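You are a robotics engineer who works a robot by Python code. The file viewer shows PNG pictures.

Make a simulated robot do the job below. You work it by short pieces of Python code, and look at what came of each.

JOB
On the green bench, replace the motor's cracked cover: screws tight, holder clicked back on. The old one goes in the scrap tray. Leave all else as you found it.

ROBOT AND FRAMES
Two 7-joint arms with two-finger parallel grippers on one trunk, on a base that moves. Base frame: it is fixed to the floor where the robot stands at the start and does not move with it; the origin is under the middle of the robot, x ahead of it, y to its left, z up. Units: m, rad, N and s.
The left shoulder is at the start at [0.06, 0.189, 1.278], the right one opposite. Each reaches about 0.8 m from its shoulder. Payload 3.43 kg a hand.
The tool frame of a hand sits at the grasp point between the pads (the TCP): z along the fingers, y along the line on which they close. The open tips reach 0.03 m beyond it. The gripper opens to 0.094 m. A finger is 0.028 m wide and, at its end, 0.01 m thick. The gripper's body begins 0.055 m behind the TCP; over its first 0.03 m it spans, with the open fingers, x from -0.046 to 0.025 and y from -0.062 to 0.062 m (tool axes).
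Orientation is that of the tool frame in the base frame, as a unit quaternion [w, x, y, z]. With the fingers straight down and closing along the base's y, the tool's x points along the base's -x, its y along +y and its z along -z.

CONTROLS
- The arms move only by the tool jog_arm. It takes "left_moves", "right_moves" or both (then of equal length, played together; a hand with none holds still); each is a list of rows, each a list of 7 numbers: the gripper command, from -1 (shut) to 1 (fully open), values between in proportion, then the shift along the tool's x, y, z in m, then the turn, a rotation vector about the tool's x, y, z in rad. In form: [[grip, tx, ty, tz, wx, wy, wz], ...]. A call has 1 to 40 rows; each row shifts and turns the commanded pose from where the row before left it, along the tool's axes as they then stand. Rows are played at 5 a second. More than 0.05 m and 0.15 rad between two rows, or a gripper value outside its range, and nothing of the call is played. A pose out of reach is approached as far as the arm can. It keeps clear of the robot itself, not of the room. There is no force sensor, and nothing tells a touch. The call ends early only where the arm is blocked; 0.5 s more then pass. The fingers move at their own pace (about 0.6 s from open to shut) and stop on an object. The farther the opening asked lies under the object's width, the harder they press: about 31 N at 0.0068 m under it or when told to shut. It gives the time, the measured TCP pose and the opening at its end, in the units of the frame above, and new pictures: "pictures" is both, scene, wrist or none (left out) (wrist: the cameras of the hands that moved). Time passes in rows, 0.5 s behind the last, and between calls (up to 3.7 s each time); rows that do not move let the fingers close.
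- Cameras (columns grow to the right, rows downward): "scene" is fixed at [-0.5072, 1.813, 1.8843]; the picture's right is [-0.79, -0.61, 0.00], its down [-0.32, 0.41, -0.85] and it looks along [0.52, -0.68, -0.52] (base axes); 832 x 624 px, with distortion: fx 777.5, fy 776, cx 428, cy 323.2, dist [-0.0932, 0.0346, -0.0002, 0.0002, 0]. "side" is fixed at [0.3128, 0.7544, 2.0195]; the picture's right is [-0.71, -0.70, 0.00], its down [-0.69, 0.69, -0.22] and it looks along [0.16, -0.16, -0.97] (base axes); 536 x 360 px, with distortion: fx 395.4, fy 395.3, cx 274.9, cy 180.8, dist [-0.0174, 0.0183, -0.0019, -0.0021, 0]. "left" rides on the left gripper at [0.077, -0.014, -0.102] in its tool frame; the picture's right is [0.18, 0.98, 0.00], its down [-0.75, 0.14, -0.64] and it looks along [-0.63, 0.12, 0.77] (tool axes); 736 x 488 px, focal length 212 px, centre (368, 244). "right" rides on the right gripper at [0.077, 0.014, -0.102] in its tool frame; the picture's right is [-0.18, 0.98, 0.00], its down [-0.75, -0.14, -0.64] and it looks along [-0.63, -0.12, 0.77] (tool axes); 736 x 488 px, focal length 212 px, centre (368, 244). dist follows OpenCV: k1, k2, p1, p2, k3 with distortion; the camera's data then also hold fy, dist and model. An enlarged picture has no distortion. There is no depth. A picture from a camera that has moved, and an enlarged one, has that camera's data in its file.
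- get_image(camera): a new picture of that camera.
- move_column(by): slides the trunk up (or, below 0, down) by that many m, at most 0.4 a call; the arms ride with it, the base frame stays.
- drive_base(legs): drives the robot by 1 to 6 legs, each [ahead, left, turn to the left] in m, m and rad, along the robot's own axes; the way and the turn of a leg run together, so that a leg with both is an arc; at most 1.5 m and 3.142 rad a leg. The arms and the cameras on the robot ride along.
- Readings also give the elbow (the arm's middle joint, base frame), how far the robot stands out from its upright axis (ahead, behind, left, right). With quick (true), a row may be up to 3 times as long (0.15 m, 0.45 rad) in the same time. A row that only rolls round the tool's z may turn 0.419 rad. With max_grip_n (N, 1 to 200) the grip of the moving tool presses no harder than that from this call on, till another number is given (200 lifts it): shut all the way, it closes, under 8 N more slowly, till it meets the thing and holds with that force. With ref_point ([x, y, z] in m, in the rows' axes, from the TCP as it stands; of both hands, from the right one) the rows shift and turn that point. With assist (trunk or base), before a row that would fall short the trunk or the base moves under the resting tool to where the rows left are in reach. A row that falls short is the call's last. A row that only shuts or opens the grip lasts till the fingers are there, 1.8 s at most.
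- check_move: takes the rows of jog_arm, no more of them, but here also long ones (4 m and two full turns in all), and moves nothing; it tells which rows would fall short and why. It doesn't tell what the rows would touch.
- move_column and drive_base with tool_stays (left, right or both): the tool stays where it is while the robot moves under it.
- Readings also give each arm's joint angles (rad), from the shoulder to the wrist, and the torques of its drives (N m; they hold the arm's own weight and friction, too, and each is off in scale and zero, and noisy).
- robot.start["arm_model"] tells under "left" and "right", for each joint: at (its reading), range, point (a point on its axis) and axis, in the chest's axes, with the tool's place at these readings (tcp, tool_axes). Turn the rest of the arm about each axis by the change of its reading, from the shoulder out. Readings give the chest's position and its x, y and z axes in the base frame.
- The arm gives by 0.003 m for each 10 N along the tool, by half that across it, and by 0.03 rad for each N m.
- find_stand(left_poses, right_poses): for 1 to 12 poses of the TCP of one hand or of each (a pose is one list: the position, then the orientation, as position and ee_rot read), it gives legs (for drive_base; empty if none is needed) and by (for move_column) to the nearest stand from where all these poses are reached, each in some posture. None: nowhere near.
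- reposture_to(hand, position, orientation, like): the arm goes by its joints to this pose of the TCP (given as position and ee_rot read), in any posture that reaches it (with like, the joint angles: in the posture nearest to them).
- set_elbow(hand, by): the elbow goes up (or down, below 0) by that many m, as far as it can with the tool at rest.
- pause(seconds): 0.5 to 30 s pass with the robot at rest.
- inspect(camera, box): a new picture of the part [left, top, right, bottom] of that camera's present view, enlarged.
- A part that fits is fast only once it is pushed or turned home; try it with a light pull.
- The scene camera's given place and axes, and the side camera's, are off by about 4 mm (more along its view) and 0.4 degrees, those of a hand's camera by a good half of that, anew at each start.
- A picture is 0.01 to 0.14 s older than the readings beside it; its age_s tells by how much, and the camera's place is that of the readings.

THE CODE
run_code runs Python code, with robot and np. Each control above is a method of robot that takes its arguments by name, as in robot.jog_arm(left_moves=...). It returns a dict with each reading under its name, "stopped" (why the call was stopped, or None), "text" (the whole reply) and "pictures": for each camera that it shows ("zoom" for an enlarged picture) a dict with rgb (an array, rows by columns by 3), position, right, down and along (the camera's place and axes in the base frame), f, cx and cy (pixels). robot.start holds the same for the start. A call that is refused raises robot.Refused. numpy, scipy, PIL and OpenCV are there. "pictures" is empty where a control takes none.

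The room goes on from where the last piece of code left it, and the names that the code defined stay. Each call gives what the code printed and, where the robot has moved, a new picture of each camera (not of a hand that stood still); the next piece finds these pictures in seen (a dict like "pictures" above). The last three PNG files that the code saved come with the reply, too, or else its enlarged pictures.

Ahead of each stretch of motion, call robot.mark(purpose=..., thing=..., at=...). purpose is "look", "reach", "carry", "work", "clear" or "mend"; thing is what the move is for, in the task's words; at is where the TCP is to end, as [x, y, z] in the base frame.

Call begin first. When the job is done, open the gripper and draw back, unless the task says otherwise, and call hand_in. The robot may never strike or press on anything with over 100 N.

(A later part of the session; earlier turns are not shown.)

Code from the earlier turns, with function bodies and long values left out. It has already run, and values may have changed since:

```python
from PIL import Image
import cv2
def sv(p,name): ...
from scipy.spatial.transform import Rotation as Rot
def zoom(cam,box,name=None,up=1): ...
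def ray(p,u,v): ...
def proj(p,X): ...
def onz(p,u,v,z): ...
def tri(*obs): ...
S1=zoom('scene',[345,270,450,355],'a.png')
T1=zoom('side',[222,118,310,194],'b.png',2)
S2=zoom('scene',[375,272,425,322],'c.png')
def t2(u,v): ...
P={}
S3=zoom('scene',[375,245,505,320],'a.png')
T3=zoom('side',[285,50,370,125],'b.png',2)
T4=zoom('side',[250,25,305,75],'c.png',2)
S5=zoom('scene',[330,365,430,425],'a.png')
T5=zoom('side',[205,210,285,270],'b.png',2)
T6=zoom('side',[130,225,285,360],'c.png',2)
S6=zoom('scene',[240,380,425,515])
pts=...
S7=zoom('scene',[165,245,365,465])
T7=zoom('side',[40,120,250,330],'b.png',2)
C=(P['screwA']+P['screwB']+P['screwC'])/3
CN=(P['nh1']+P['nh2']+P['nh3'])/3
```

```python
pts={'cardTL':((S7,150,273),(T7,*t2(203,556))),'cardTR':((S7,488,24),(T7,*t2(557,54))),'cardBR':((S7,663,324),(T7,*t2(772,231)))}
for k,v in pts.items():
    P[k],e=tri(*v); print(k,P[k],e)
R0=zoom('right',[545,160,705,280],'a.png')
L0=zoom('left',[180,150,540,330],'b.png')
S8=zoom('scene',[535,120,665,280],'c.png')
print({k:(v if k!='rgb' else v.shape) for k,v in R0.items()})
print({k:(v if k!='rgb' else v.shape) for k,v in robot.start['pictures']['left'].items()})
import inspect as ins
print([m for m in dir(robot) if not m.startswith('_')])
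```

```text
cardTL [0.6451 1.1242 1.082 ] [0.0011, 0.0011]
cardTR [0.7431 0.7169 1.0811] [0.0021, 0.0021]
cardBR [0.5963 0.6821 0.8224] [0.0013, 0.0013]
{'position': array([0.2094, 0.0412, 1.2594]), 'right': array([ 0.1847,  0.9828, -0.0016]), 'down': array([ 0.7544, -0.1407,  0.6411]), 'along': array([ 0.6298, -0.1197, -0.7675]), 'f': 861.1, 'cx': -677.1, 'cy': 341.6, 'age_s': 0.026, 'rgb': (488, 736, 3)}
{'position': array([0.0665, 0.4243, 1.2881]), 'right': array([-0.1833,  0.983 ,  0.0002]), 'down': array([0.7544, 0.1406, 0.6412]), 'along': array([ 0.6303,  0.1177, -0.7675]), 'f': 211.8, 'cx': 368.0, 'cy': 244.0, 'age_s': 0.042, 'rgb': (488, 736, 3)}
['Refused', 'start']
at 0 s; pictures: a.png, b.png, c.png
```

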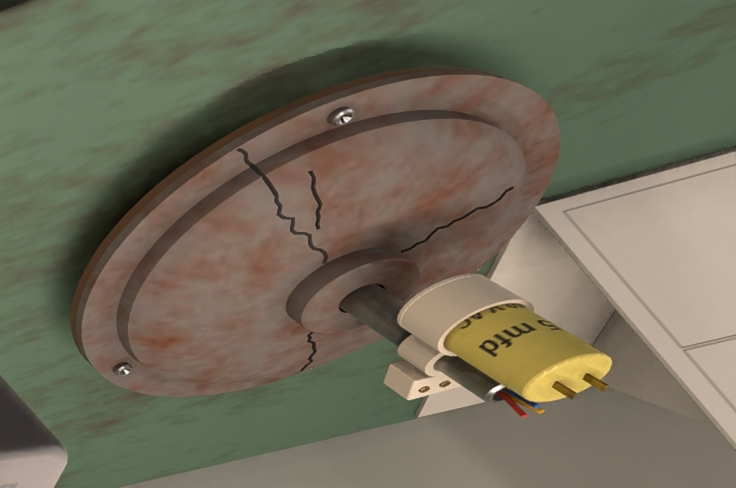

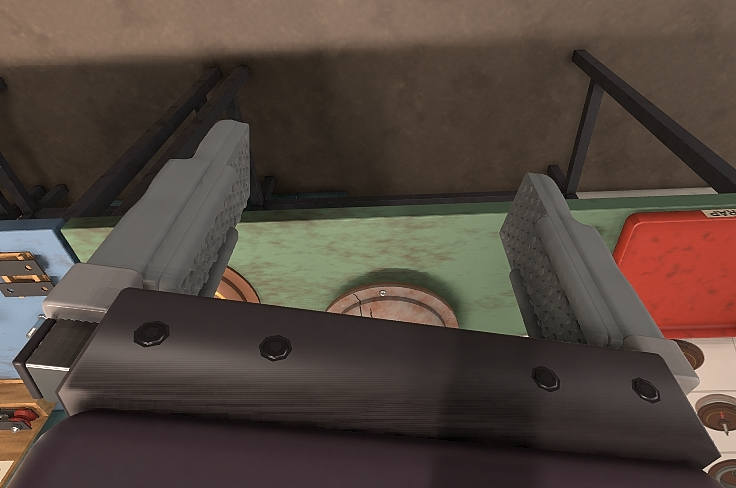

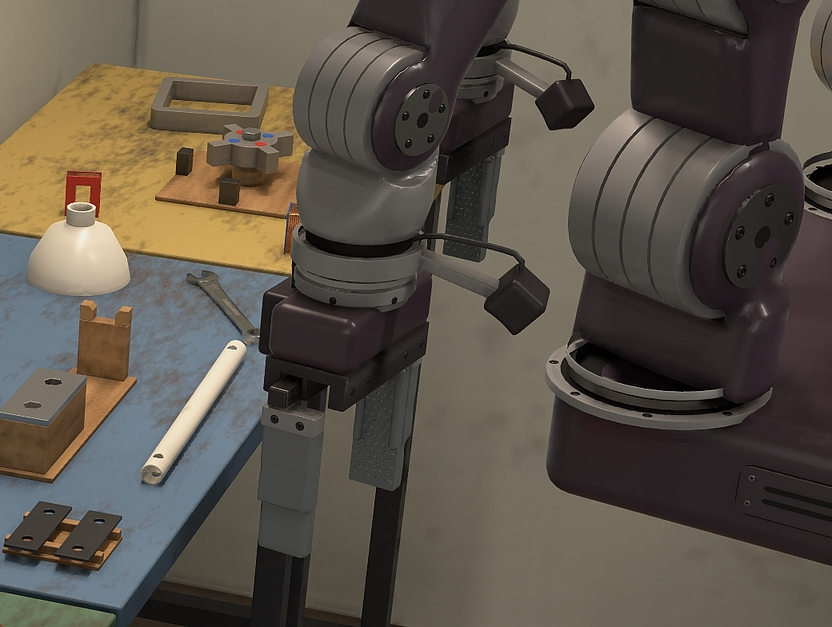

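```python
from scipy.optimize import least_squares
AM=robot.start['arm_model']
def fk(h,q,allpts=False):
    m=AM[h];T=np.eye(4);pts=[]
    for i in range(7):
        a=np.array(m['axis'][i]);a/=np.linalg.norm(a);p=np.array(m['point'][i])
        pts.append(T[:3,:3]@p+T[:3,3])
        R=Rot.from_rotvec(a*(q[i]-m['at'][i])).as_matrix();Ti=np.eye(4);Ti[:3,:3]=R;Ti[:3,3]=p-R@p
        T=T@Ti
    pos=T[:3,:3]@np.array(m['tcp'])+T[:3,3];R=T[:3,:3]@np.array(m['tool_axes']).T
    return (pos,R,pts) if allpts else (pos,R)
def ik(h,pos,R,stand,q0=None):
    x,y,th,zc=stand
    Rb=Rot.from_euler('z',th).as_matrix()
    pc=Rb.T@(np.array(pos)-[x,y,zc]);Rc=Rb.T@R
    rg=np.array(AM[h]['range']);q0=np.array(AM[h]['at']) if q0 is None else np.array(q0)
    q0=np.clip(q0,rg[:,0]+1e-3,rg[:,1]-1e-3)
    def f(q):
        p,Rr=fk(h,q);return np.r_[p-pc,0.2*Rot.from_matrix(Rr@Rc.T).as_rotvec(),0.0005*(q-q0)]
    s=least_squares(f,q0,bounds=(rg[:,0],rg[:,1]))
    return s.x,np.linalg.norm(s.fun[:6])
TH=np.radians(13.3)
N=np.array([np.cos(TH),np.sin(TH),0]);SV=np.array([-np.sin(TH),np.cos(TH),0]);Z=np.array([0,0,1.])
E0=N@np.array([0.3511,0.651,0]);S0=SV@C
def B(d,s,z): return N*(E0+d)+SV*(S0+s)+Z*z
def toB(X): return np.array([N@X-E0,SV@X-S0,X[2]])
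for k in P: print(k,toB(P[k]))
print(toB(np.zeros(3)))
def Rdown(yaw): # yaw=0: tool x along -x base
    return Rot.from_euler('z',yaw).as_matrix()@np.diag([-1.,1,-1])
def Rzx(z,x):
    z=np.array(z,float);z/=np.linalg.norm(z);x=np.array(x,float);x=x-z*(x@z);x/=np.linalg.norm(x);return np.c_[x,np.cross(z,x),z]
ax=P['tip']-np.array([0.3528,0.7528,0.838]);ax/=np.linalg.norm(ax);print(ax,(P['tip']-P['neck'])/np.linalg.norm(P['tip']-P['neck']))
Rsd=Rzx(ax,Z);psd=np.array([0.3528,0.7528,0.838])+0.022*ax
for d0,s0,zc in [(-0.33,0,1.278),(-0.33,-0.05,1.2),(-0.36,-0.08,1.2),(-0.36,-0.08,1.1),(-0.45,0,1.1),(-0.55,-0.2,1.15),(-0.30,-0.1,1.15)]:
    b=B(d0,s0,0);st=(b[0],b[1],TH,zc);print('stand',d0,s0,zc)
    print('  sd',*ik('left',psd,Rsd,st,[0.5,0.3,0.5,2,0,-1,0]))
    for k in 'ABC':
        print('  ',k,*ik('left',P['screw'+k]+Z*0.18,Rdown(TH),st,[0,0.3,0.5,1.5,0,0.6,0]))
    print('   h3',*ik('left',P['h3']+Z*0.18,Rdown(TH),st,[0,0.3,0.5,1.5,0,0.6,0]))
    print('   hub',*ik('right',C+Z*0.05,Rdown(TH),st,[0,0.3,0.5,1.5,0,0.6,0]))
```

```text
screwA [0.2371 0.0867 0.8604]
screwB [ 0.0969 -0.006   0.8607]
shafttop [ 0.1947 -0.0008  0.9655]
captop [ 0.1673 -0.0021  0.9832]
term1 [0.2113 0.009  0.9428]
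term2 [0.2118 0.0011 0.9427]
term3 [ 0.2122 -0.0068  0.9429]
crack [0.1634 0.0684 0.8747]
crack2 [0.2817 0.0057 0.8645]
crack3 [ 0.0986 -0.047   0.8573]
nh1 [ 0.1814 -0.2167  0.8215]
nh2 [ 0.0518 -0.324   0.8223]
nhub [ 0.1478 -0.3078  0.8588]
blk [ 0.3538 -0.3329  0.8375]
blkc [ 0.3087 -0.2881  0.8373]
blkc2 [ 0.398  -0.2874  0.8377]
blkc2b [ 0.3979 -0.2868  0.8194]
blkc3 [ 0.3087 -0.3772  0.8382]
blkc4 [ 0.3982 -0.3782  0.8368]
nh3 [ 0.211  -0.3824  0.8215]
screwC [ 0.2484 -0.0807  0.8604]
h1 [0.098  0.2135 0.8332]
h2 [0.073  0.2134 0.8334]
h3 [0.0481 0.2134 0.8334]
sb1 [0.114  0.2279 0.8339]
sb2 [0.031  0.2274 0.8338]
sb3 [0.0307 0.2005 0.8343]
sb4 [0.1139 0.2    0.8337]
tip [0.2251 0.2498 0.8227]
tipb [0.21   0.2516 0.8242]
neck [0.1256 0.262  0.8311]
hang [0.0372 0.2731 0.8492]
cardTL [0.395  0.5684 1.082 ]
cardTR [0.3966 0.1494 1.0811]
cardBR [0.2458 0.1493 0.8224]
[-0.4914 -0.3772  0.    ]
[ 0.991   0.1103 -0.0755] [ 0.9904  0.1099 -0.0833]
stand -0.33 0 1.278
  sd [ 0.7601  1.8388  0.4342  1.3498 -0.9107 -1.7991  2.7674] 6.212254243456483e-06
   A [-0.196   0.9207  0.3248  1.0234  0.0016  0.8729  0.1949] 2.757188012323943e-06
   B [-0.4848  0.5339  0.5827  1.4491  0.0022  0.5757  0.4829] 1.762295666948845e-06
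   C [-0.4771  1.3377 -0.215   0.9892  0.0014  0.9599  0.4764] 0.015854562205308776
   h3 [ 0.0812  0.3405  0.7668  1.7507  0.0042  0.2841 -0.0853] 1.159925231653383e-06
   hub [-0.3885  1.1937  0.3516  0.9287 -0.0016  0.6682  0.3897] 3.1690713794932577e-06
stand -0.33 -0.05 1.2
  sd [ 0.9469  1.5341  0.4715  1.6102 -1.0846 -1.7232  2.7261] 5.744961134722006e-06
   A [-0.0995  0.8728  0.0421  1.267   0.0015  0.9599  0.0986] 1.7157072321579083e-05
   B [-0.3721  0.3172  0.5411  1.5772  0.0019  0.7062  0.3706] 1.2237540268734779e-06
   C [-0.3979  1.0996 -0.215   1.2118  0.0014  0.9599  0.3972] 0.019083584966470873
   h3 [ 0.2343  0.1689  0.6603  1.8118  0.0023  0.5014 -0.2363] 1.275920479831559e-06
   hub [-0.4773  1.0657  0.3083  0.9468 -0.0013  0.8214  0.4781] 3.4368614204959406e-06
stand -0.36 -0.08 1.2
  sd [ 0.9182  1.5238  0.4169  1.538  -1.0424 -1.6664  2.8524] 6.194723344633413e-06
   A [-0.0384  1.0532 -0.2146  1.3016  0.0014  0.9599  0.0376] 0.009352104679636757
   B [-0.2779  0.3797  0.5116  1.5047  0.0018  0.7457  0.2765] 9.319368594386243e-07
   C [-0.3302  1.1332 -0.2151  1.1474  0.0015  0.9599  0.3295] 0.02613131938639713
   h3 [ 0.2954  0.2744  0.6159  1.6772  0.0019  0.5749 -0.297 ] 1.1916385039145673e-06
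   hub [-0.5001  1.4446 -0.2108  0.9409 -0.0011  0.9599  0.5007] 0.0017599905154896064
stand -0.36 -0.08 1.1
  sd [ 0.9184  1.1678  0.4768  1.8627 -1.0452 -1.6808  2.8275] 5.222139909113727e-06
   A [-0.0382  0.8235 -0.2152  1.4146  0.0014  0.9599  0.0375] 0.035412144554457826
   B [-0.2776  0.5388 -0.1668  1.8092  0.0015  0.9599  0.2767] 0.00012910947226746155
   C [-0.33    0.9123 -0.2153  1.2627  0.0014  0.9599  0.3294] 0.0495944482745533
   h3 [ 0.2956  0.1215  0.4792  1.6866  0.0014  0.855  -0.2966] 9.804143624207344e-07
   hub [-0.5003  1.1747 -0.214   1.16   -0.0011  0.9599  0.5008] 0.013851780401105698
stand -0.45 0 1.1
  sd [ 0.4345  1.1104  0.5551  1.7465 -0.5615 -1.7246  2.9997] 4.328772021972108e-06
   A [-0.1589  1.0328 -0.2153  1.0533  0.0014  0.9599  0.1584] 0.07041802234075427
   B [-0.3775  0.7938 -0.2151  1.4629  0.0014  0.9599  0.3768] 0.031166266421818748
   C [-0.3972  1.1588 -0.2153  0.8297  0.0014  0.9599  0.3968] 0.09530456011418452
   h3 [ 0.0595  0.4718  0.198   1.5124  0.0014  0.9599 -0.0604] 6.7253038602500795e-06
   hub [-0.3148  1.2727 -0.2143  0.9649 -0.0012  0.9599  0.3153] 0.036314358701904234
stand -0.55 -0.2 1.15
  sd [ 0.6832  1.6783 -0.2153  1.4793 -0.6672 -1.3184  3.002 ] 0.06486796252965647
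   A [ 0.1358  1.3415 -0.2153  0.6182  0.0013  0.9599 -0.1361] 0.10833202104715214
   B [ 0.0114  1.0325 -0.2152  1.1877  0.0014  0.9599 -0.0121] 0.03970303941297434
   C [-0.0918  1.3558 -0.2154  0.5908  0.0014  0.9599  0.0915] 0.11275203657897037
   h3 [ 0.3975  1.0877 -0.2152  1.1659  0.0012  0.9599 -0.3981] 0.032349431021717466
   hub [-0.5182  1.6516 -0.2145  0.3426 -0.0011  0.9011  0.5186] 0.13984702624098977
stand -0.3 -0.1 1.15
  sd [ 1.1874  1.3642  0.437   1.7544 -1.3003 -1.6053  2.7437] 6.427402970921429e-06
   A [-0.0013  0.8138 -0.2088  1.5723  0.0014  0.9599  0.0004] 0.0010657202548765463
   B [-0.2698  0.103   0.5243  1.7491  0.0018  0.7653  0.2685] 9.818613314390596e-07
   C [-0.3311  0.8922 -0.2149  1.4411  0.0015  0.9599  0.3303] 0.014084075600935874
   h3 [ 0.412   0.0387  0.5944  1.8813  0.0016  0.6281 -0.4134] 1.792035464853218e-06
   hub [-0.589   0.949   0.3084  0.9957 -0.0011  0.8893  0.5896] 3.311981480089152e-06
at 0 s; pictures: none, as the robot has not moved
```

```python
def margin(h,q):
    rg=np.array(AM[h]['range']);return np.minimum(q-rg[:,0],rg[:,1]-q)[[1,2,3,5]].min()
for d0,s0,zc in [(-0.30,0,1.35),(-0.30,-0.04,1.35),(-0.28,-0.02,1.33),(-0.28,-0.02,1.38),(-0.26,0,1.33)]:
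    b=B(d0,s0,0);st=(b[0],b[1],TH,zc);print('stand',d0,s0,zc)
    print('  sd',*ik('left',psd,Rsd,st,[0.5,0.3,0.5,2,0,-1,0]))
    for k in 'AC':
        print('  ',k,*ik('left',P['screw'+k]+Z*0.19,Rdown(TH),st,[0,0.3,0.5,1.5,0,0.6,0]))
    print('   h3',*ik('left',P['h3']+Z*0.18,Rdown(TH),st,[0,0.3,0.5,1.5,0,0.6,0]))
    print('   holder up',*ik('right',C+Z*0.17,Rdown(TH+np.pi/2),st,[0,0.3,0.5,1.5,0,0.6,0]))
    print('   park',*ik('right',B(0.06,-0.15,0.85),Rdown(TH+np.pi/2),st,[0,0.3,0.5,1.5,0,0.6,0]))
    Rt=Rzx(-Z*np.cos(.55)+SV*np.sin(.55),SV)
    print('   hub',*ik('right',C+Z*0.05,Rt,st,[0,0.3,0.5,1.5,0,0.6,0]))
    print('   hubup',*ik('right',C+Z*0.18,Rt,st,[0,0.3,0.5,1.5,0,0.6,0]))
    print('   new',*ik('right',CN+Z*0.05,Rt,st,[0,0.3,0.5,1.5,0,0.6,0]))
def quat(R):
    q=Rot.from_matrix(R).as_quat();return [q[3],q[0],q[1],q[2]]
def Rq(q): return Rot.from_quat([q[1],q[2],q[3],q[0]]).as_matrix()
print(robot.find_stand(left_poses=[list(psd)+quat(Rsd)]+[list(P['screw'+k]+Z*0.19)+quat(Rdown(TH)) for k in 'ABC']+[list(P['h3']+Z*0.18)+quat(Rdown(TH))],
  right_poses=[list(C+Z*0.1)+quat(Rdown(TH+np.pi/2)),list(CN+Z*0.05)+quat(Rt),list(C+Z*0.05)+quat(Rt)])['text'])
```

```text
stand -0.3 0 1.35
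  sd [ 0.9109  2.1793  0.2662  1.0765 -1.0396 -1.6906  2.816 ] 9.335542617531751e-06
   A [-0.2081  0.9377  0.4255  1.096   0.0019  0.6826  0.2066] 1.959587139185311e-06
   C [-0.502   1.3169  0.0901  0.7745  0.0014  0.9599  0.5011] 9.976954374309272e-06
   h3 [ 0.0893  0.4831  0.9067  1.6822  0.0167  0.0702 -0.106 ] 2.7942004028487044e-06
   holder up [-0.4128  0.9378  0.4658  1.1249 -0.0017  0.6138 -1.1566] 3.2718124628074526e-06
   park [-0.1326  1.1596  0.7602  1.2757  0.0183 -0.0535 -1.4565] 3.3413276692148516e-05
   hub [-0.1885  1.335   0.4568  0.9359  1.1108  0.6088  0.7633] 2.384322607293635e-06
   hubup [-0.1889  0.8931  0.5332  1.2315  1.0262  0.6423  0.8679] 1.582379409838766e-06
   new [0.525  1.5448 0.3153 0.8361 0.6419 0.8536 0.5177] 4.725929396911712e-06
stand -0.3 -0.04 1.35
  sd [ 1.0552  2.1755  0.2116  1.0423 -1.1712 -1.6068  2.8775] 1.0743022515379083e-05
   A [-0.1267  0.9113  0.4465  1.1232  0.002   0.6609  0.1251] 1.708355116238996e-06
   C [-0.4369  1.179   0.2381  0.8455  0.0016  0.8789  0.4359] 4.512380361892802e-06
   h3 [ 0.2244  0.4892  0.905   1.6574  0.0121  0.0907 -0.2365] 4.109267435019775e-06
   holder up [-0.4874  1.0088  0.4042  1.0586 -0.0015  0.6708 -1.0822] 3.2128390034874985e-06
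   park [-0.2605  1.1871  0.7062  1.2878  0.0221 -0.039  -1.3324] 4.2648008222799776e-05
   hub [-0.2757  1.37    0.418   0.9061  1.1227  0.5908  0.8449] 2.6458358155475917e-06
   hubup [-0.276   0.9251  0.504   1.2009  1.0412  0.6207  0.9443] 1.7678871578886008e-06
   new [0.4444 1.4717 0.3986 0.899  0.7364 0.7769 0.4878] 3.5333984916263343e-06
stand -0.28 -0.02 1.33
  sd [ 1.1078  2.0883  0.2955  1.1769 -1.2273 -1.6375  2.7485] 9.189196330849173e-06
   A [-0.1748  0.7986  0.4906  1.2158  0.0021  0.6368  0.1731] 1.3141908964293683e-06
   C [-0.487   1.0825  0.2702  0.9286  0.0016  0.8601  0.4859] 3.761115885241285e-06
   h3 [ 0.1692  0.3717  0.9387  1.7656  0.017   0.0662 -0.1862] 4.51364716307041e-06
   holder up [-0.4696  0.8492  0.4937  1.19   -0.0016  0.6094 -1.0999] 2.9883935789342183e-06
   park [-0.2112  1.0331  0.8675  1.327   0.0118 -0.0856 -1.3714] 1.9248807591271908e-05
   hub [-0.2434  1.1936  0.5668  1.0117  1.21    0.5718  0.7049] 2.042617391881443e-06
   hubup [-0.2437  0.7835  0.5824  1.3097  1.0793  0.6117  0.8627] 1.46286206833347e-06
   new [0.5077 1.3577 0.4626 0.9888 0.7212 0.7617 0.4264] 2.7734411219354733e-06
stand -0.28 -0.02 1.38
  sd [ 1.1076  2.3481  0.1447  0.9161 -1.2213 -1.5859  2.8913] 1.3332160574228371e-05
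   A [-0.175   0.9332  0.4873  1.1528  0.0023  0.5686  0.173 ] 1.5020241444142441e-06
   C [-0.4871  1.2151  0.2615  0.8525  0.0016  0.8124  0.486 ] 4.295190121048219e-06
   h3 [ 0.169   0.5403  0.9856  1.6313 -0.0771 -0.0149 -0.0919] 2.0371226104845444e-06
   holder up [-0.4695  0.989   0.4888  1.1144 -0.0018  0.5501 -1.0998] 3.3055294034615648e-06
   park [-0.211   1.245   0.8029  1.1804  0.0117 -0.0863 -1.3715] 1.91270033616239e-05
   hub [-0.2433  1.4029  0.483   0.8854  1.2086  0.5722  0.7065] 2.4241846410589557e-06
   hubup [-0.2436  0.9215  0.604   1.2028  1.1482  0.5885  0.779 ] 1.6381748976121197e-06
   new [0.5078 1.5871 0.3549 0.8409 0.7035 0.7816 0.4509] 4.19613399037215e-06
stand -0.26 0 1.33
  sd [ 1.1844  2.1093  0.3174  1.2066 -1.3011 -1.6273  2.669 ] 9.262253811201411e-06
   A [-0.2265  0.745   0.5281  1.2783  0.0022  0.5905  0.2246] 1.1655301655772228e-06
   C [-0.5387  1.0401  0.3093  0.9601  0.0016  0.8318  0.5376] 3.419003935511695e-06
   h3 [ 0.1037  0.368   0.9229  1.8661 -0.0775 -0.0149 -0.0263] 4.606328804328994e-06
   holder up [-0.4495  0.7581  0.5629  1.2916 -0.0019  0.5296 -1.1197] 3.2209526431767427e-06
   park [-0.1528  0.9918  0.9478  1.3483  0.0074 -0.1459 -1.4253] 1.128074580280247e-05
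   hub [-0.2072  1.1067  0.6832  1.0493  1.2819  0.5617  0.5793] 2.473399487974696e-06
   hubup [-0.2075  0.6992  0.6673  1.3703  1.1355  0.598   0.7545] 1.6112807322844723e-06
   new [0.5733 1.3359 0.4883 1.0086 0.6916 0.7572 0.3812] 2.6250171733750008e-06
legs: [[0.225, 0.3, 0.0], [0.0, 0.0, 0.262]]
by: -0.1
at 0 s; pictures: scene, side
```

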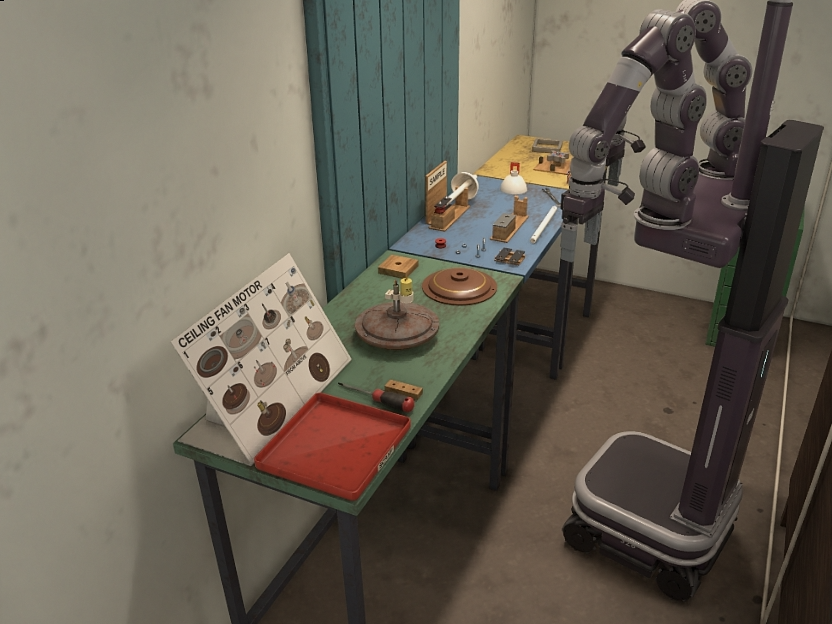

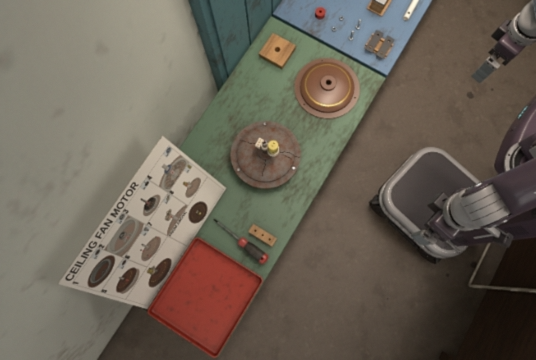

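```python
Sb=zoom('scene',[310,280,760,620],'a.png');Tb=zoom('side',[350,130,536,280],'b.png',2)
sc=seen['scene'];print({k:(v if k!='rgb' else v.shape) for k,v in sc.items()})
im=Sb['rgb'].copy()
for x,y in [(0.34,0.25),(0.34,-0.25),(-0.23,0.25),(0.28,0.25),(0.28,-0.25)]:
  for z in (0,0.1,0.2):
    u,v=proj(Sb,[x,y,z]);cv2.circle(im,(int(u),int(v)),3,(255,255,0),-1)
for s in (-0.45,-0.4,-0.35,0.45,0.5,0.55):
    u,v=proj(Sb,B(0.03,s,0));cv2.circle(im,(int(u),int(v)),3,(0,255,255),-1)
Image.fromarray(im).save('a.png')
```

```text
{'position': array([-0.5072,  1.813 ,  1.8843]), 'right': array([-0.7939, -0.608 ,  0.    ]), 'down': array([-0.3171,  0.414 , -0.8532]), 'along': array([ 0.5188, -0.6774, -0.5215]), 'f': 777.5, 'cx': 428.0, 'cy': 323.2, 'fy': 776.0, 'dist': array([-0.0932,  0.0346, -0.0002,  0.0002,  0.    ]), 'model': 'radial', 'age_s': 0.023, 'rgb': (624, 832, 3)}
at 0 s; pictures: b.png, a.png
```

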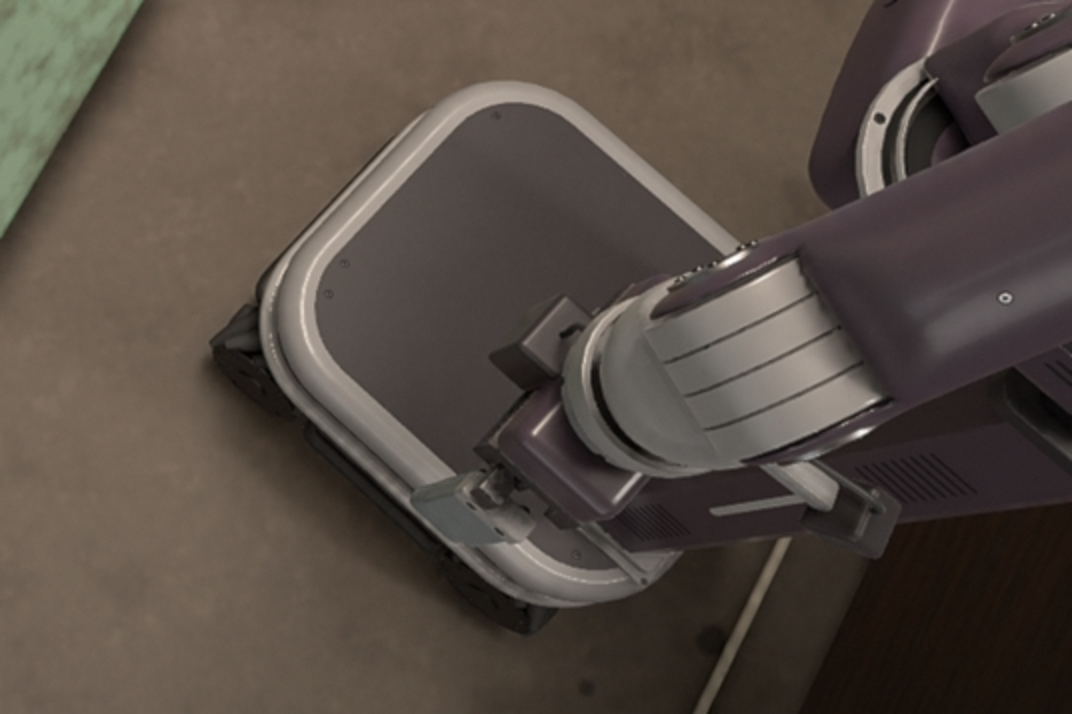

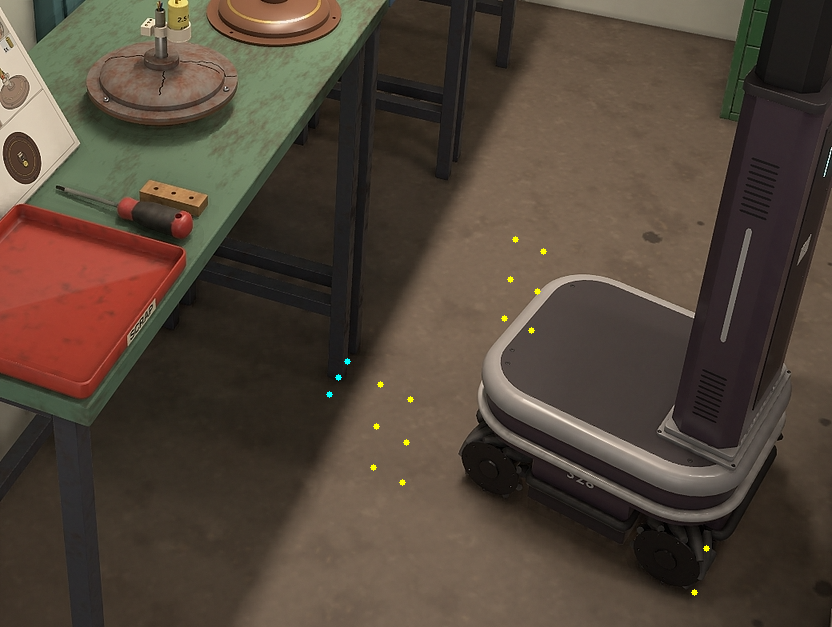

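```python
ST=dict(robot.start)
CMD={}
def upd(r,show=True):
    global ST
    ST={**ST,**{k:v for k,v in r.items()}}
    if show:
        print('t',r.get('t'),'stopped',r.get('stopped'))
        for h in ('left','right'):
            if h+'_position' in r: print(h,'B',toB(np.array(r[h+'_position'])),'w',r[h+'_width'],'q',np.round(r[h+'_joint angles'],2))
    return r
def pose(h): return np.array(ST[h+'_position'],float),Rq(ST[h+'_ee_rot'])
def sync(*hs):
    for h in hs or ('left','right'):
        p,R=pose(h);CMD[h]=[p,R,CMD[h][2] if h in CMD else 1.0]
def leg_to(b,th):
    x,y,h=ST['robot x, y, heading'];dth=th-h
    d=Rot.from_euler('z',-h).apply([b[0]-x,b[1]-y,0])[:2]
    if abs(dth)>1e-4:
        V=np.array([[np.sin(dth),-(1-np.cos(dth))],[1-np.cos(dth),np.sin(dth)]])/dth;d=np.linalg.solve(V,d)
    return [float(d[0]),float(d[1]),float(dth)]
sync()
b=B(-0.28,-0.02,0);lg=leg_to(b,TH);print(lg)
robot.mark(purpose='reach',thing='holder on the motor',at=list(C+Z*0.1))
upd(robot.drive_base(legs=[lg]))
r=upd(robot.move_column(by=0.05));print(r['text']);sync()
```

```text
[0.1699874151636498, 0.3805595739367705, 0.23212879051524585]
t 3.0 stopped None
left B [-0.138   0.4223  1.1851] w 0.0942 q [ 1.25  0.03  0.18  2.28  0.    0.65 -1.25]
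right B [0.0047 0.0088 1.1589] w 0.0939 q [-0.76  0.15  0.3   2.07 -0.    0.63  0.76]
t 4.2 stopped None
left B [-0.1375  0.4195  1.2346] w 0.0942 q [ 1.25  0.03  0.18  2.28  0.    0.65 -1.25]
right B [0.0044 0.0081 1.208 ] w 0.0939 q [-0.76  0.16  0.29  2.07 -0.    0.63  0.76]
t: 4.2
left_position: [0.1612, 0.8568, 1.2346]
left_ee_rot: [0.0, -0.116, 0.993, -0.002]
left_width: 0.0942
left_joint angles: [1.25, 0.026, 0.182, 2.281, 0.0, 0.654, -1.25]
left_joint torques: [0.33, -4.99, -9.83, -3.53, 0.0, 0.11, 0.0]
left_elbow: [0.144, 0.6654, 1.6341]
right_position: [0.3939, 0.4891, 1.208]
right_ee_rot: [0.001, -0.116, 0.993, -0.002]
right_width: 0.0939
right_joint angles: [-0.763, 0.157, 0.288, 2.072, -0.002, 0.627, 0.764]
right_joint torques: [-0.08, -7.14, -6.31, -4.48, 0.03, 0.1, 0.13]
right_elbow: [0.2929, 0.333, 1.6128]
trunk travel left (down, up): [-0.9, 0.09]
robot x, y, heading: [0.1243, 0.3978, 0.23]
stands out: [0.34, 0.23, 0.502, 0.28]
chest position: [0.1229, 0.3988, 1.3286]
chest axes: [[0.973, 0.2309, -0.0005], [-0.2309, 0.973, -0.0016], [0.0001, 0.0016, 1.0]]
at 4 s; pictures: scene, right, left, side
```

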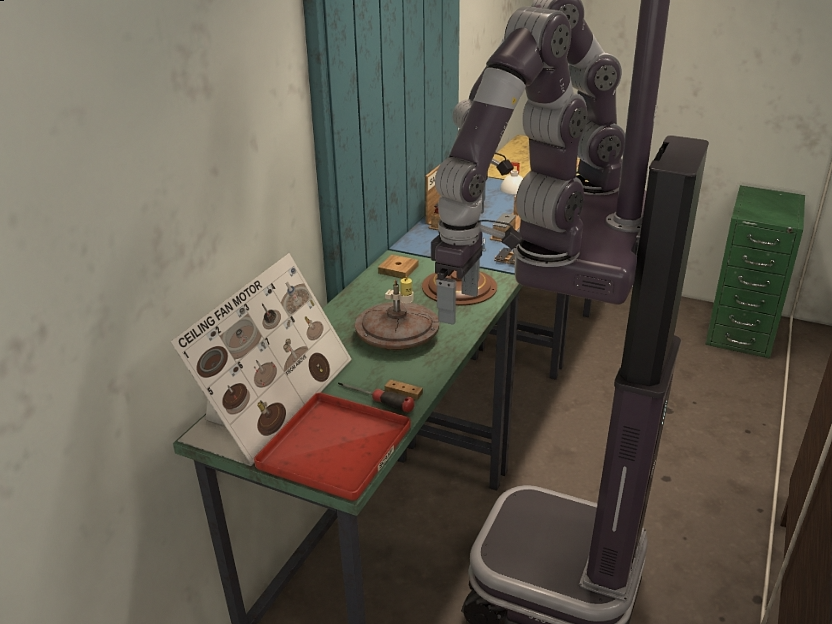

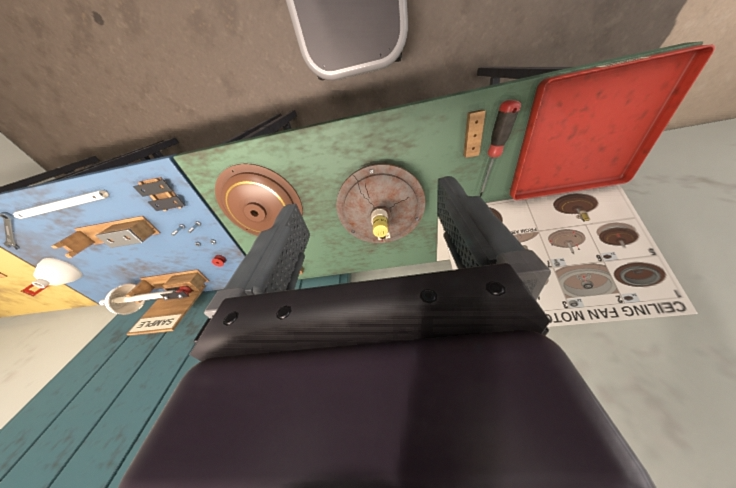

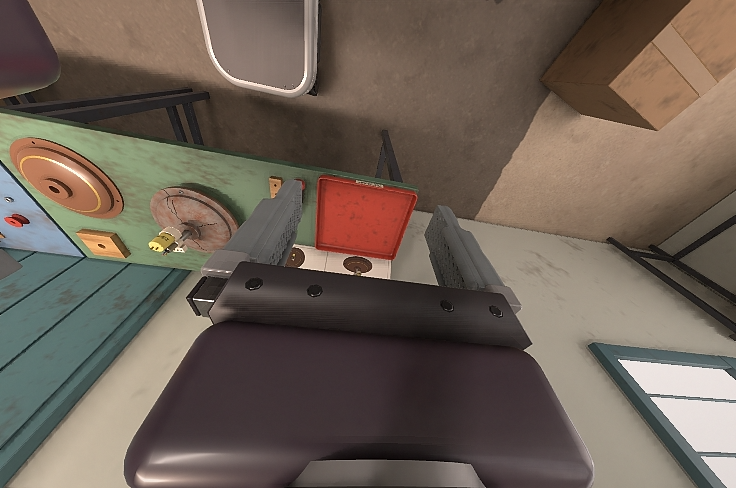

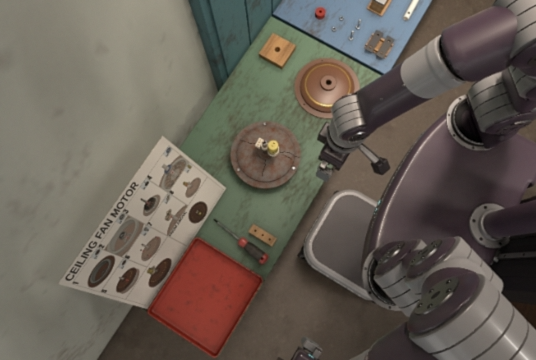

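```python
SZ={'scene':(832,624),'side':(536,360),'left':(736,488),'right':(736,488)}
def full(cam): return robot.get_image(camera=cam)['pictures'][cam]
def projd(p,X):
    X=np.asarray(X,float)-np.array(p['position']);z=X@p['along'];x=X@p['right']/z;y=X@p['down']/z
    if 'dist' in p:
        k=p['dist'];r2=x*x+y*y;f=1+k[0]*r2+k[1]*r2*r2;x,y=x*f,y*f
    return np.array([p['cx']+p['f']*x,p['cy']+p.get('fy',p['f'])*y]),z
CAL={c:np.zeros(6) for c in SZ}
def corr(p,cam,extra=None,cal=None):
    c=(CAL if cal is None else cal)[cam].copy()
    if extra is not None: c=c+extra
    M=np.c_[p['right'],p['down'],p['along']]
    U,_,Vt=np.linalg.svd(M);M=U@Vt
    M2=M@Rot.from_rotvec(c[3:]).as_matrix()
    q=dict(p);q['position']=np.array(p['position'])+M@c[:3];q['right'],q['down'],q['along']=M2.T
    return q
def zat(cam,X,k=6,base=None):
    p=base or full(cam);(u,v),z=projd(corr(p,cam),X);W,H=SZ[cam];w,h=W/k/2,H/k/2
    if z<=0 or not(0<u<W and 0<v<H): return None
    u=np.clip(u,w,W-w);v=np.clip(v,h,H-h)
    q=zoom(cam,[round(u-w),round(v-h),round(u+w),round(v+h)]);q['cam']=cam;q['t']=ST['t'];return q
def crop(p,c,half,size):
    s=size/(2*half)
    M=np.array([[s,0,size/2-.5-s*c[0]],[0,s,size/2-.5-s*c[1]]])
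    return cv2.warpAffine(p['rgb'],M,(size,size),flags=cv2.INTER_CUBIC)
LK={}
def look(cam,names,fn,half=30,size=240,cols=4,gain=1.0):
    base=full(cam);tiles=[]
    for n in names:
        q=zat(cam,P[n],base=base)
        if q is None: continue
        c=proj(corr(q,cam),P[n]);t=np.clip(crop(q,c,half,size)*gain,0,255).astype(np.uint8)
        m=size//2
        for a,b in [((m,0),(m,12)),((m,size-12),(m,size)),((0,m),(12,m)),((size-12,m),(size,m))]: cv2.line(t,a,b,(0,255,255),1)
        cv2.circle(t,(m,m),1,(0,255,0),-1)
        cv2.putText(t,n,(3,14),0,0.5,(255,255,0),1)
        i=len(tiles);LK[(cam,n)]=(q,c,size/(2*half),(i%cols)*size+size/2-.5,(i//cols)*size+size/2-.5);tiles.append(t)
    while len(tiles)%cols: tiles.append(np.zeros_like(tiles[0]))
    Image.fromarray(np.vstack([np.hstack(tiles[i:i+cols]) for i in range(0,len(tiles),cols)])).save(fn)
OBS=[]
def slim(p): return {k:v for k,v in p.items() if k!='rgb'}
def add(cam,d,sig=0.8):
    for n,(u,v) in d.items():
        q,c,s,u0,v0=LK[(cam,n)];OBS.append((cam,q['t'],slim(q),n,c+np.array([u-u0,v-v0])/s,sig))
FE=['h1','h2','h3','hang','sb2','sb4','nh1','nh2','nh3','nhub','blk','blkc','screwA','screwB','screwC','shafttop']
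look('right',FE,'a.png');look('left',FE,'b.png');look('side',FE,'c.png')
```

```text
at 4 s; pictures: a.png, b.png, c.png
```

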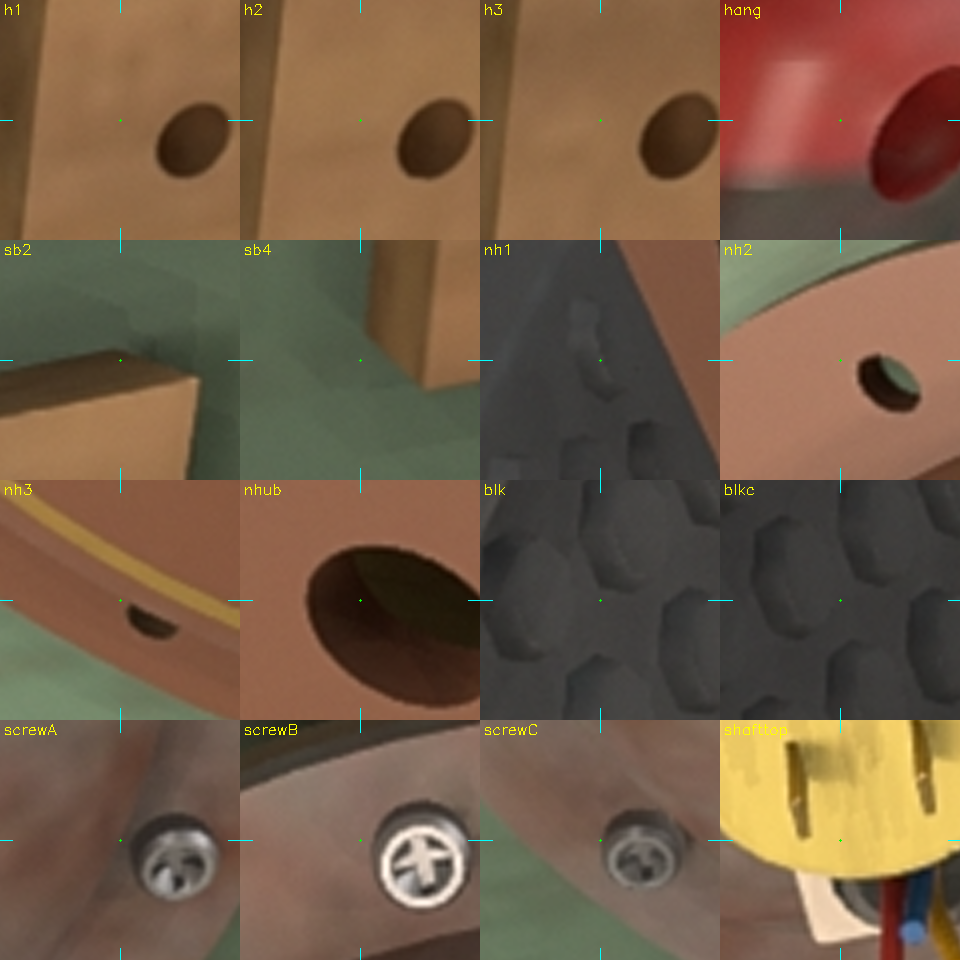

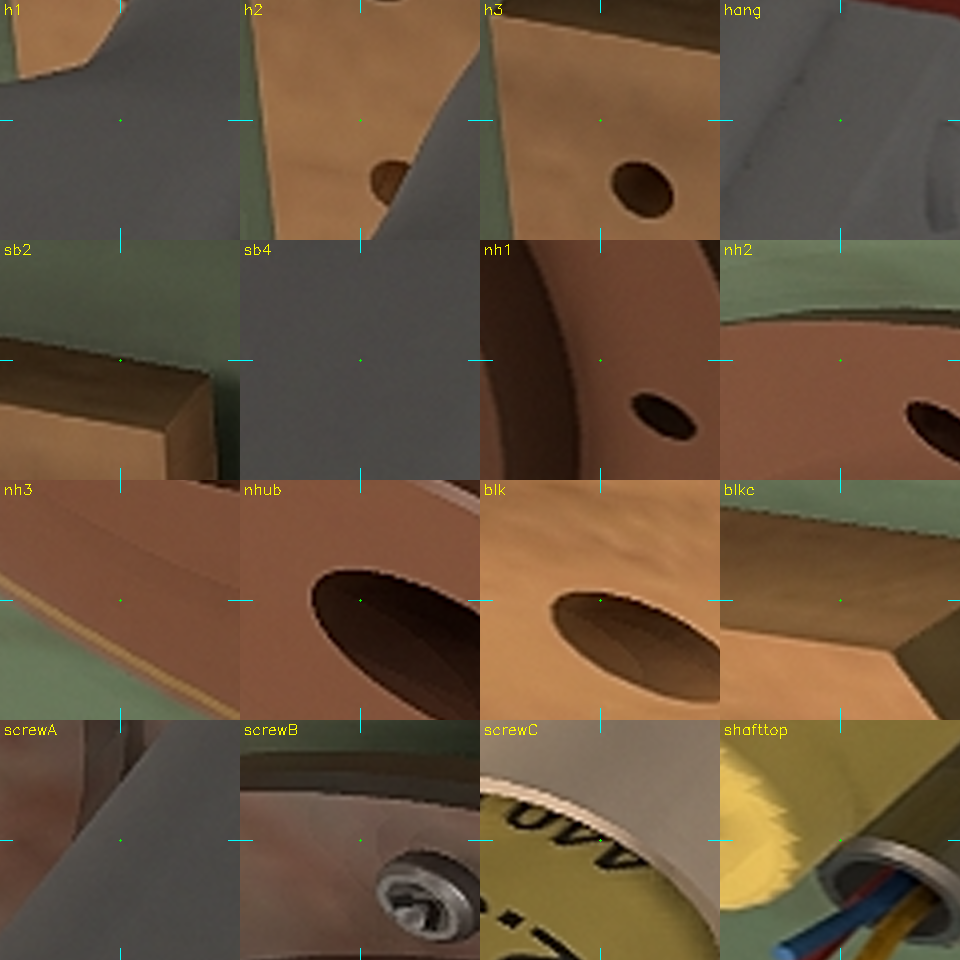

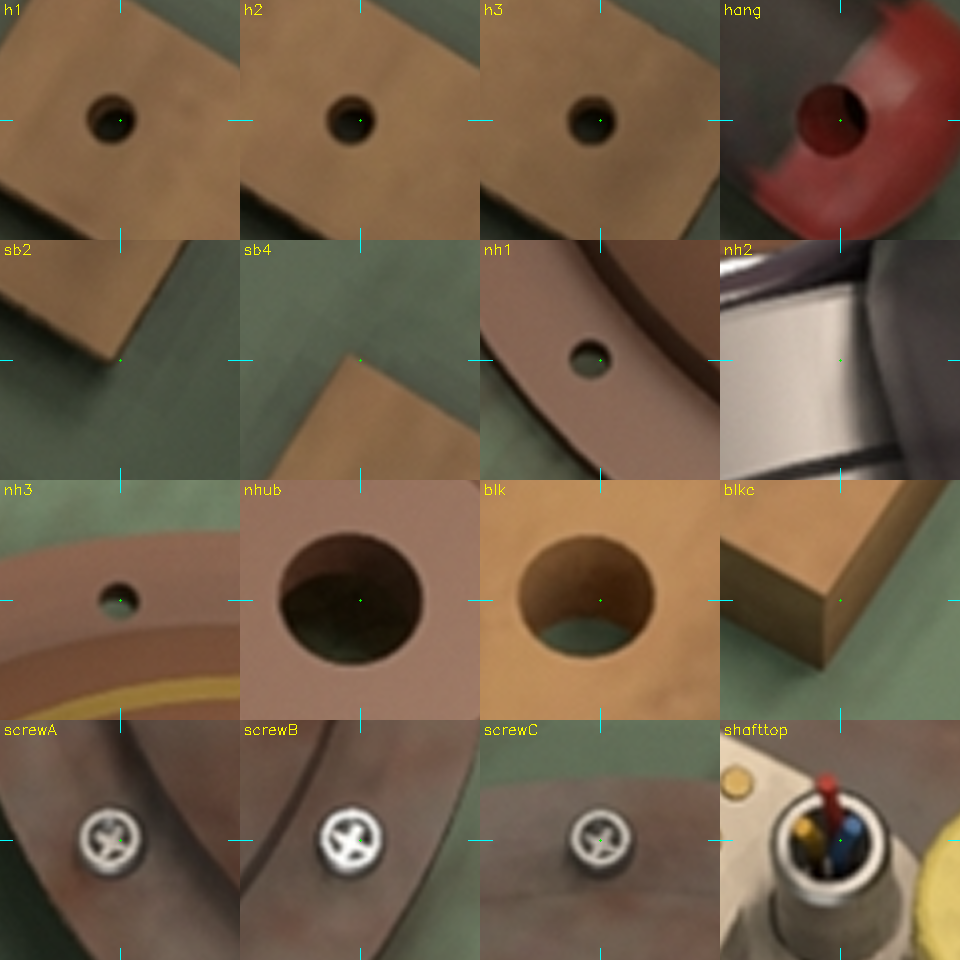

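```python
add('right',dict(h1=(193,140),h2=(435,139),h3=(678,136),sb2=(199,378),sb4=(424,389),nh2=(888,383),nhub=(408,626),screwA=(175,866),screwB=(421,865),screwC=(641,858)),1.0)
add('left',dict(h3=(642,189),sb2=(165,432),nh1=(663,416),blk=(646,647),blkc=(890,653),screwB=(419,903),shafttop=(891,893)),1.2)
add('side',dict(h1=(111,119),h2=(351,120),h3=(592,120),hang=(832,120),sb2=(111,362),sb4=(349,354),nh1=(589,359),nh3=(119,600),nhub=(351,598),blk=(586,597),blkc=(826,596),screwA=(110,839),screwB=(351,839),screwC=(600,838),shafttop=(828,841)),0.5)
OBS.append(('side',0,slim(T3),'nh2',np.array(t2(797,454)),0.6))
for n,uv in dict(screwA=(175,148),).items(): pass
OBS.append(('right',0,slim(R0),'screwB',np.array([345,118.]),1.0))
OBS.append(('right',0,slim(R0),'screwC',np.array([124,370.]),1.0))
OBS.append(('right',0,slim(R0),'term3',np.array([424,388.]),1.0))
OBS.append(('right',0,slim(R0),'term2',np.array([445,383.]),1.0))
for n,a,b_ in [('term1',(270,268),(460,250)),('term2',(286,250),(472,228)),('term3',(302,231),(485,206))]:
    OBS.append(('scene',0,slim(S2),n,np.array(a,float),1.0));OBS.append(('side',0,slim(T1),n,np.array(t2(*b_)),0.5))
OBS.append(('scene',0,slim(S3),'nh2',np.array([754,357.]),1.0))
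look('scene',FE,'a.png')
```

```text
at 4 s; pictures: a.png
```

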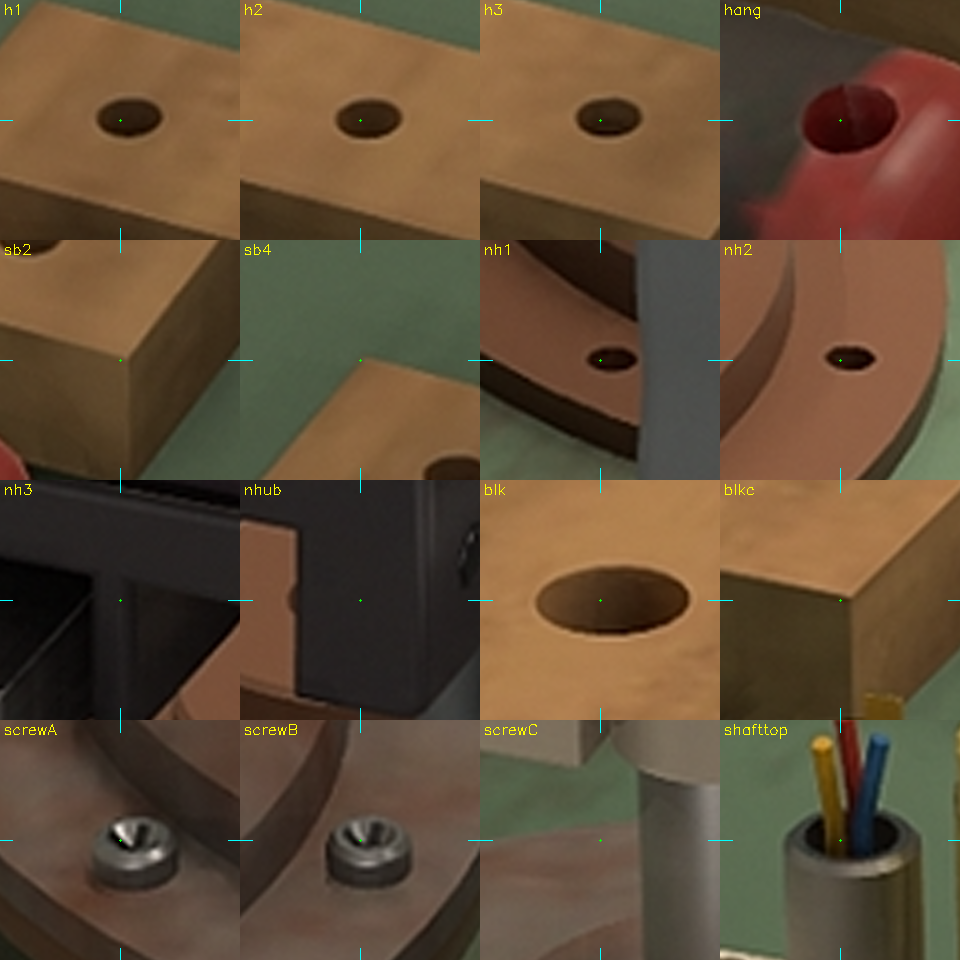

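```python
add('scene',dict(h1=(129,117),h2=(368,118),h3=(608,117),hang=(850,118),sb2=(128,357),sb4=(368,359),nh1=(611,359),nh2=(850,358),blk=(612,600),blkc=(850,598),screwA=(134,836),screwB=(368,836),shafttop=(853,838)),0.5)
OBS.append(('scene',0,slim(S3),'nhub',np.array([541,258.]),1.0))
FLAT=[['h1','h2','h3','sb2','sb4'],['nh1','nh2','nh3'],['screwA','screwB','screwC'],['blk','blkc']]
EX={}
def bundle(verbose=True):
    names=sorted({o[3] for o in OBS});poses=sorted({(o[0],o[1]) for o in OBS if o[0] in('left','right')})
    cams=list(SZ);ni={n:i for i,n in enumerate(names)};pi={n:i for i,n in enumerate(poses)}
    pr={'scene':[.003,.003,.005,.005,.005,.005],'side':[.003,.003,.005,.005,.005,.005],'left':[.0016,.0016,.003,.003,.003,.003],'right':[.0016,.0016,.003,.003,.003,.003]}
    pp=np.array([.0006]*3+[.0015]*3)
    Ms=[];
    for o in OBS:
        p=o[2];M=np.c_[p['right'],p['down'],p['along']];U,_,Vt=np.linalg.svd(M);Ms.append(U@Vt)
    Ms=np.array(Ms);pos=np.array([o[2]['position'] for o in OBS]);fs=np.array([o[2]['f'] for o in OBS]);cc=np.array([[o[2]['cx'],o[2]['cy']] for o in OBS])
    uv=np.array([o[4] for o in OBS]);sg=np.array([o[5] for o in OBS]);ci=np.array([cams.index(o[0]) for o in OBS]);pj=np.array([pi.get((o[0],o[1]),len(poses)) for o in OBS]);nj=np.array([ni[o[3]] for o in OBS])
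    def unp(x): return x[:24].reshape(4,6),x[24:24+6*len(poses)].reshape(-1,6),x[24+6*len(poses):].reshape(-1,3)
    X0=np.array([P[n] for n in names])
    def f(x):
        c,e,X=unp(x);ce=c[ci]+np.vstack([e,np.zeros(6)])[pj]
        Y=np.einsum('nji,nj->ni',Ms,X[nj]-pos)-ce[:,:3];Y=Rot.from_rotvec(-ce[:,3:]).apply(Y)
        r=((cc+fs[:,None]*Y[:,:2]/Y[:,2:]-uv)/sg[:,None]).ravel()
        fl=[(X[ni[a],2]-X[ni[g[0]],2])/0.0003 for g in FLAT for a in g[1:] if a in ni and g[0] in ni]
        return np.r_[r,(c/np.array([pr[k] for k in cams])).ravel(),(e/pp).ravel(),fl,((X-X0)/0.03).ravel()]
    x0=np.r_[np.array([CAL[k] for k in cams]).ravel(),np.zeros(6*len(poses)),X0.ravel()]
    s=least_squares(f,x0,x_scale=0.001,loss='soft_l1',f_scale=2.0)
    c,e,X=unp(s.x);cov=np.linalg.inv(s.jac.T@s.jac);sd=unp(np.sqrt(np.diag(cov)))
    for k,v in zip(cams,c): CAL[k]=v
    for k,v in zip(poses,e): EX[k]=v
    for n,v in zip(names,X): P[n]=v
    r=s.fun[:2*len(OBS)].reshape(-1,2)
    if verbose:
        for k in cams: print(k,CAL[k]*1000)
        for k in poses[-12:]: print(k,np.round(EX[k]*1000,1))
        for n,v,q in zip(names,X,sd[2]): print(n,toB(v),np.round(q*1000,1))
    print('rms',np.sqrt((r**2).mean()),[(o[0],o[1],o[3],np.round(x,1)) for o,x in zip(OBS,r) if np.abs(x).max()>2.5])
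bundle()
```

```text
scene [-0.429   0.2098 -4.7456  0.2851 -2.7587  3.8197]
side [-0.0022  0.3032 -0.0636 -0.6805 -3.2575  2.5526]
left [ 0.0864 -0.2273 -1.9924  2.208   0.3829 -0.6977]
right [-0.5032 -0.1789  2.1375 -1.9135  0.561   2.1368]
('left', 4.2) [ 0.  -0.  -0.1  0.5  0.1 -0.2]
('right', 0) [ 0.2  0.2 -0.2 -1.   1.6  0.7]
('right', 4.2) [-0.3 -0.3  0.3  0.5 -1.4 -0.2]
blk [ 0.3566 -0.3278  0.8405] [2.9 2.3 2.9]
blkc [ 0.3117 -0.283   0.8405] [2.7 2.1 2.9]
h1 [0.1018 0.2173 0.8352] [1.9 1.5 2.3]
h2 [0.0768 0.2173 0.8352] [1.9 1.5 2.3]
h3 [0.0519 0.2173 0.8352] [1.8 1.5 2.3]
hang [0.041  0.2768 0.8507] [1.8 1.5 2.3]
nh1 [ 0.1844 -0.2117  0.8241] [2.4 1.9 2.7]
nh2 [ 0.0548 -0.3189  0.8242] [2.3 2.2 2.8]
nh3 [ 0.2123 -0.3774  0.8241] [2.6 2.3 2.8]
nhub [ 0.1505 -0.3026  0.8612] [2.4 2.1 2.7]
sb2 [0.0349 0.2313 0.8354] [1.8 1.5 2.3]
sb4 [0.1183 0.2034 0.8351] [1.9 1.5 2.3]
screwA [0.2405 0.0903 0.8629] [2.1 1.6 2.4]
screwB [ 0.1003 -0.0018  0.8629] [2.  1.5 2.4]
screwC [ 0.2503 -0.0774  0.8628] [2.3 1.7 2.4]
shafttop [0.1974 0.0032 0.9681] [2.1 1.5 2.2]
term1 [0.2144 0.0127 0.9449] [2.1 1.6 2.3]
term2 [0.2149 0.0049 0.945 ] [2.1 1.6 2.3]
term3 [ 0.2153 -0.0032  0.945 ] [2.1 1.6 2.3]
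rms 0.2832621824481458 []
at 4 s; pictures: none, as the robot has not moved
```

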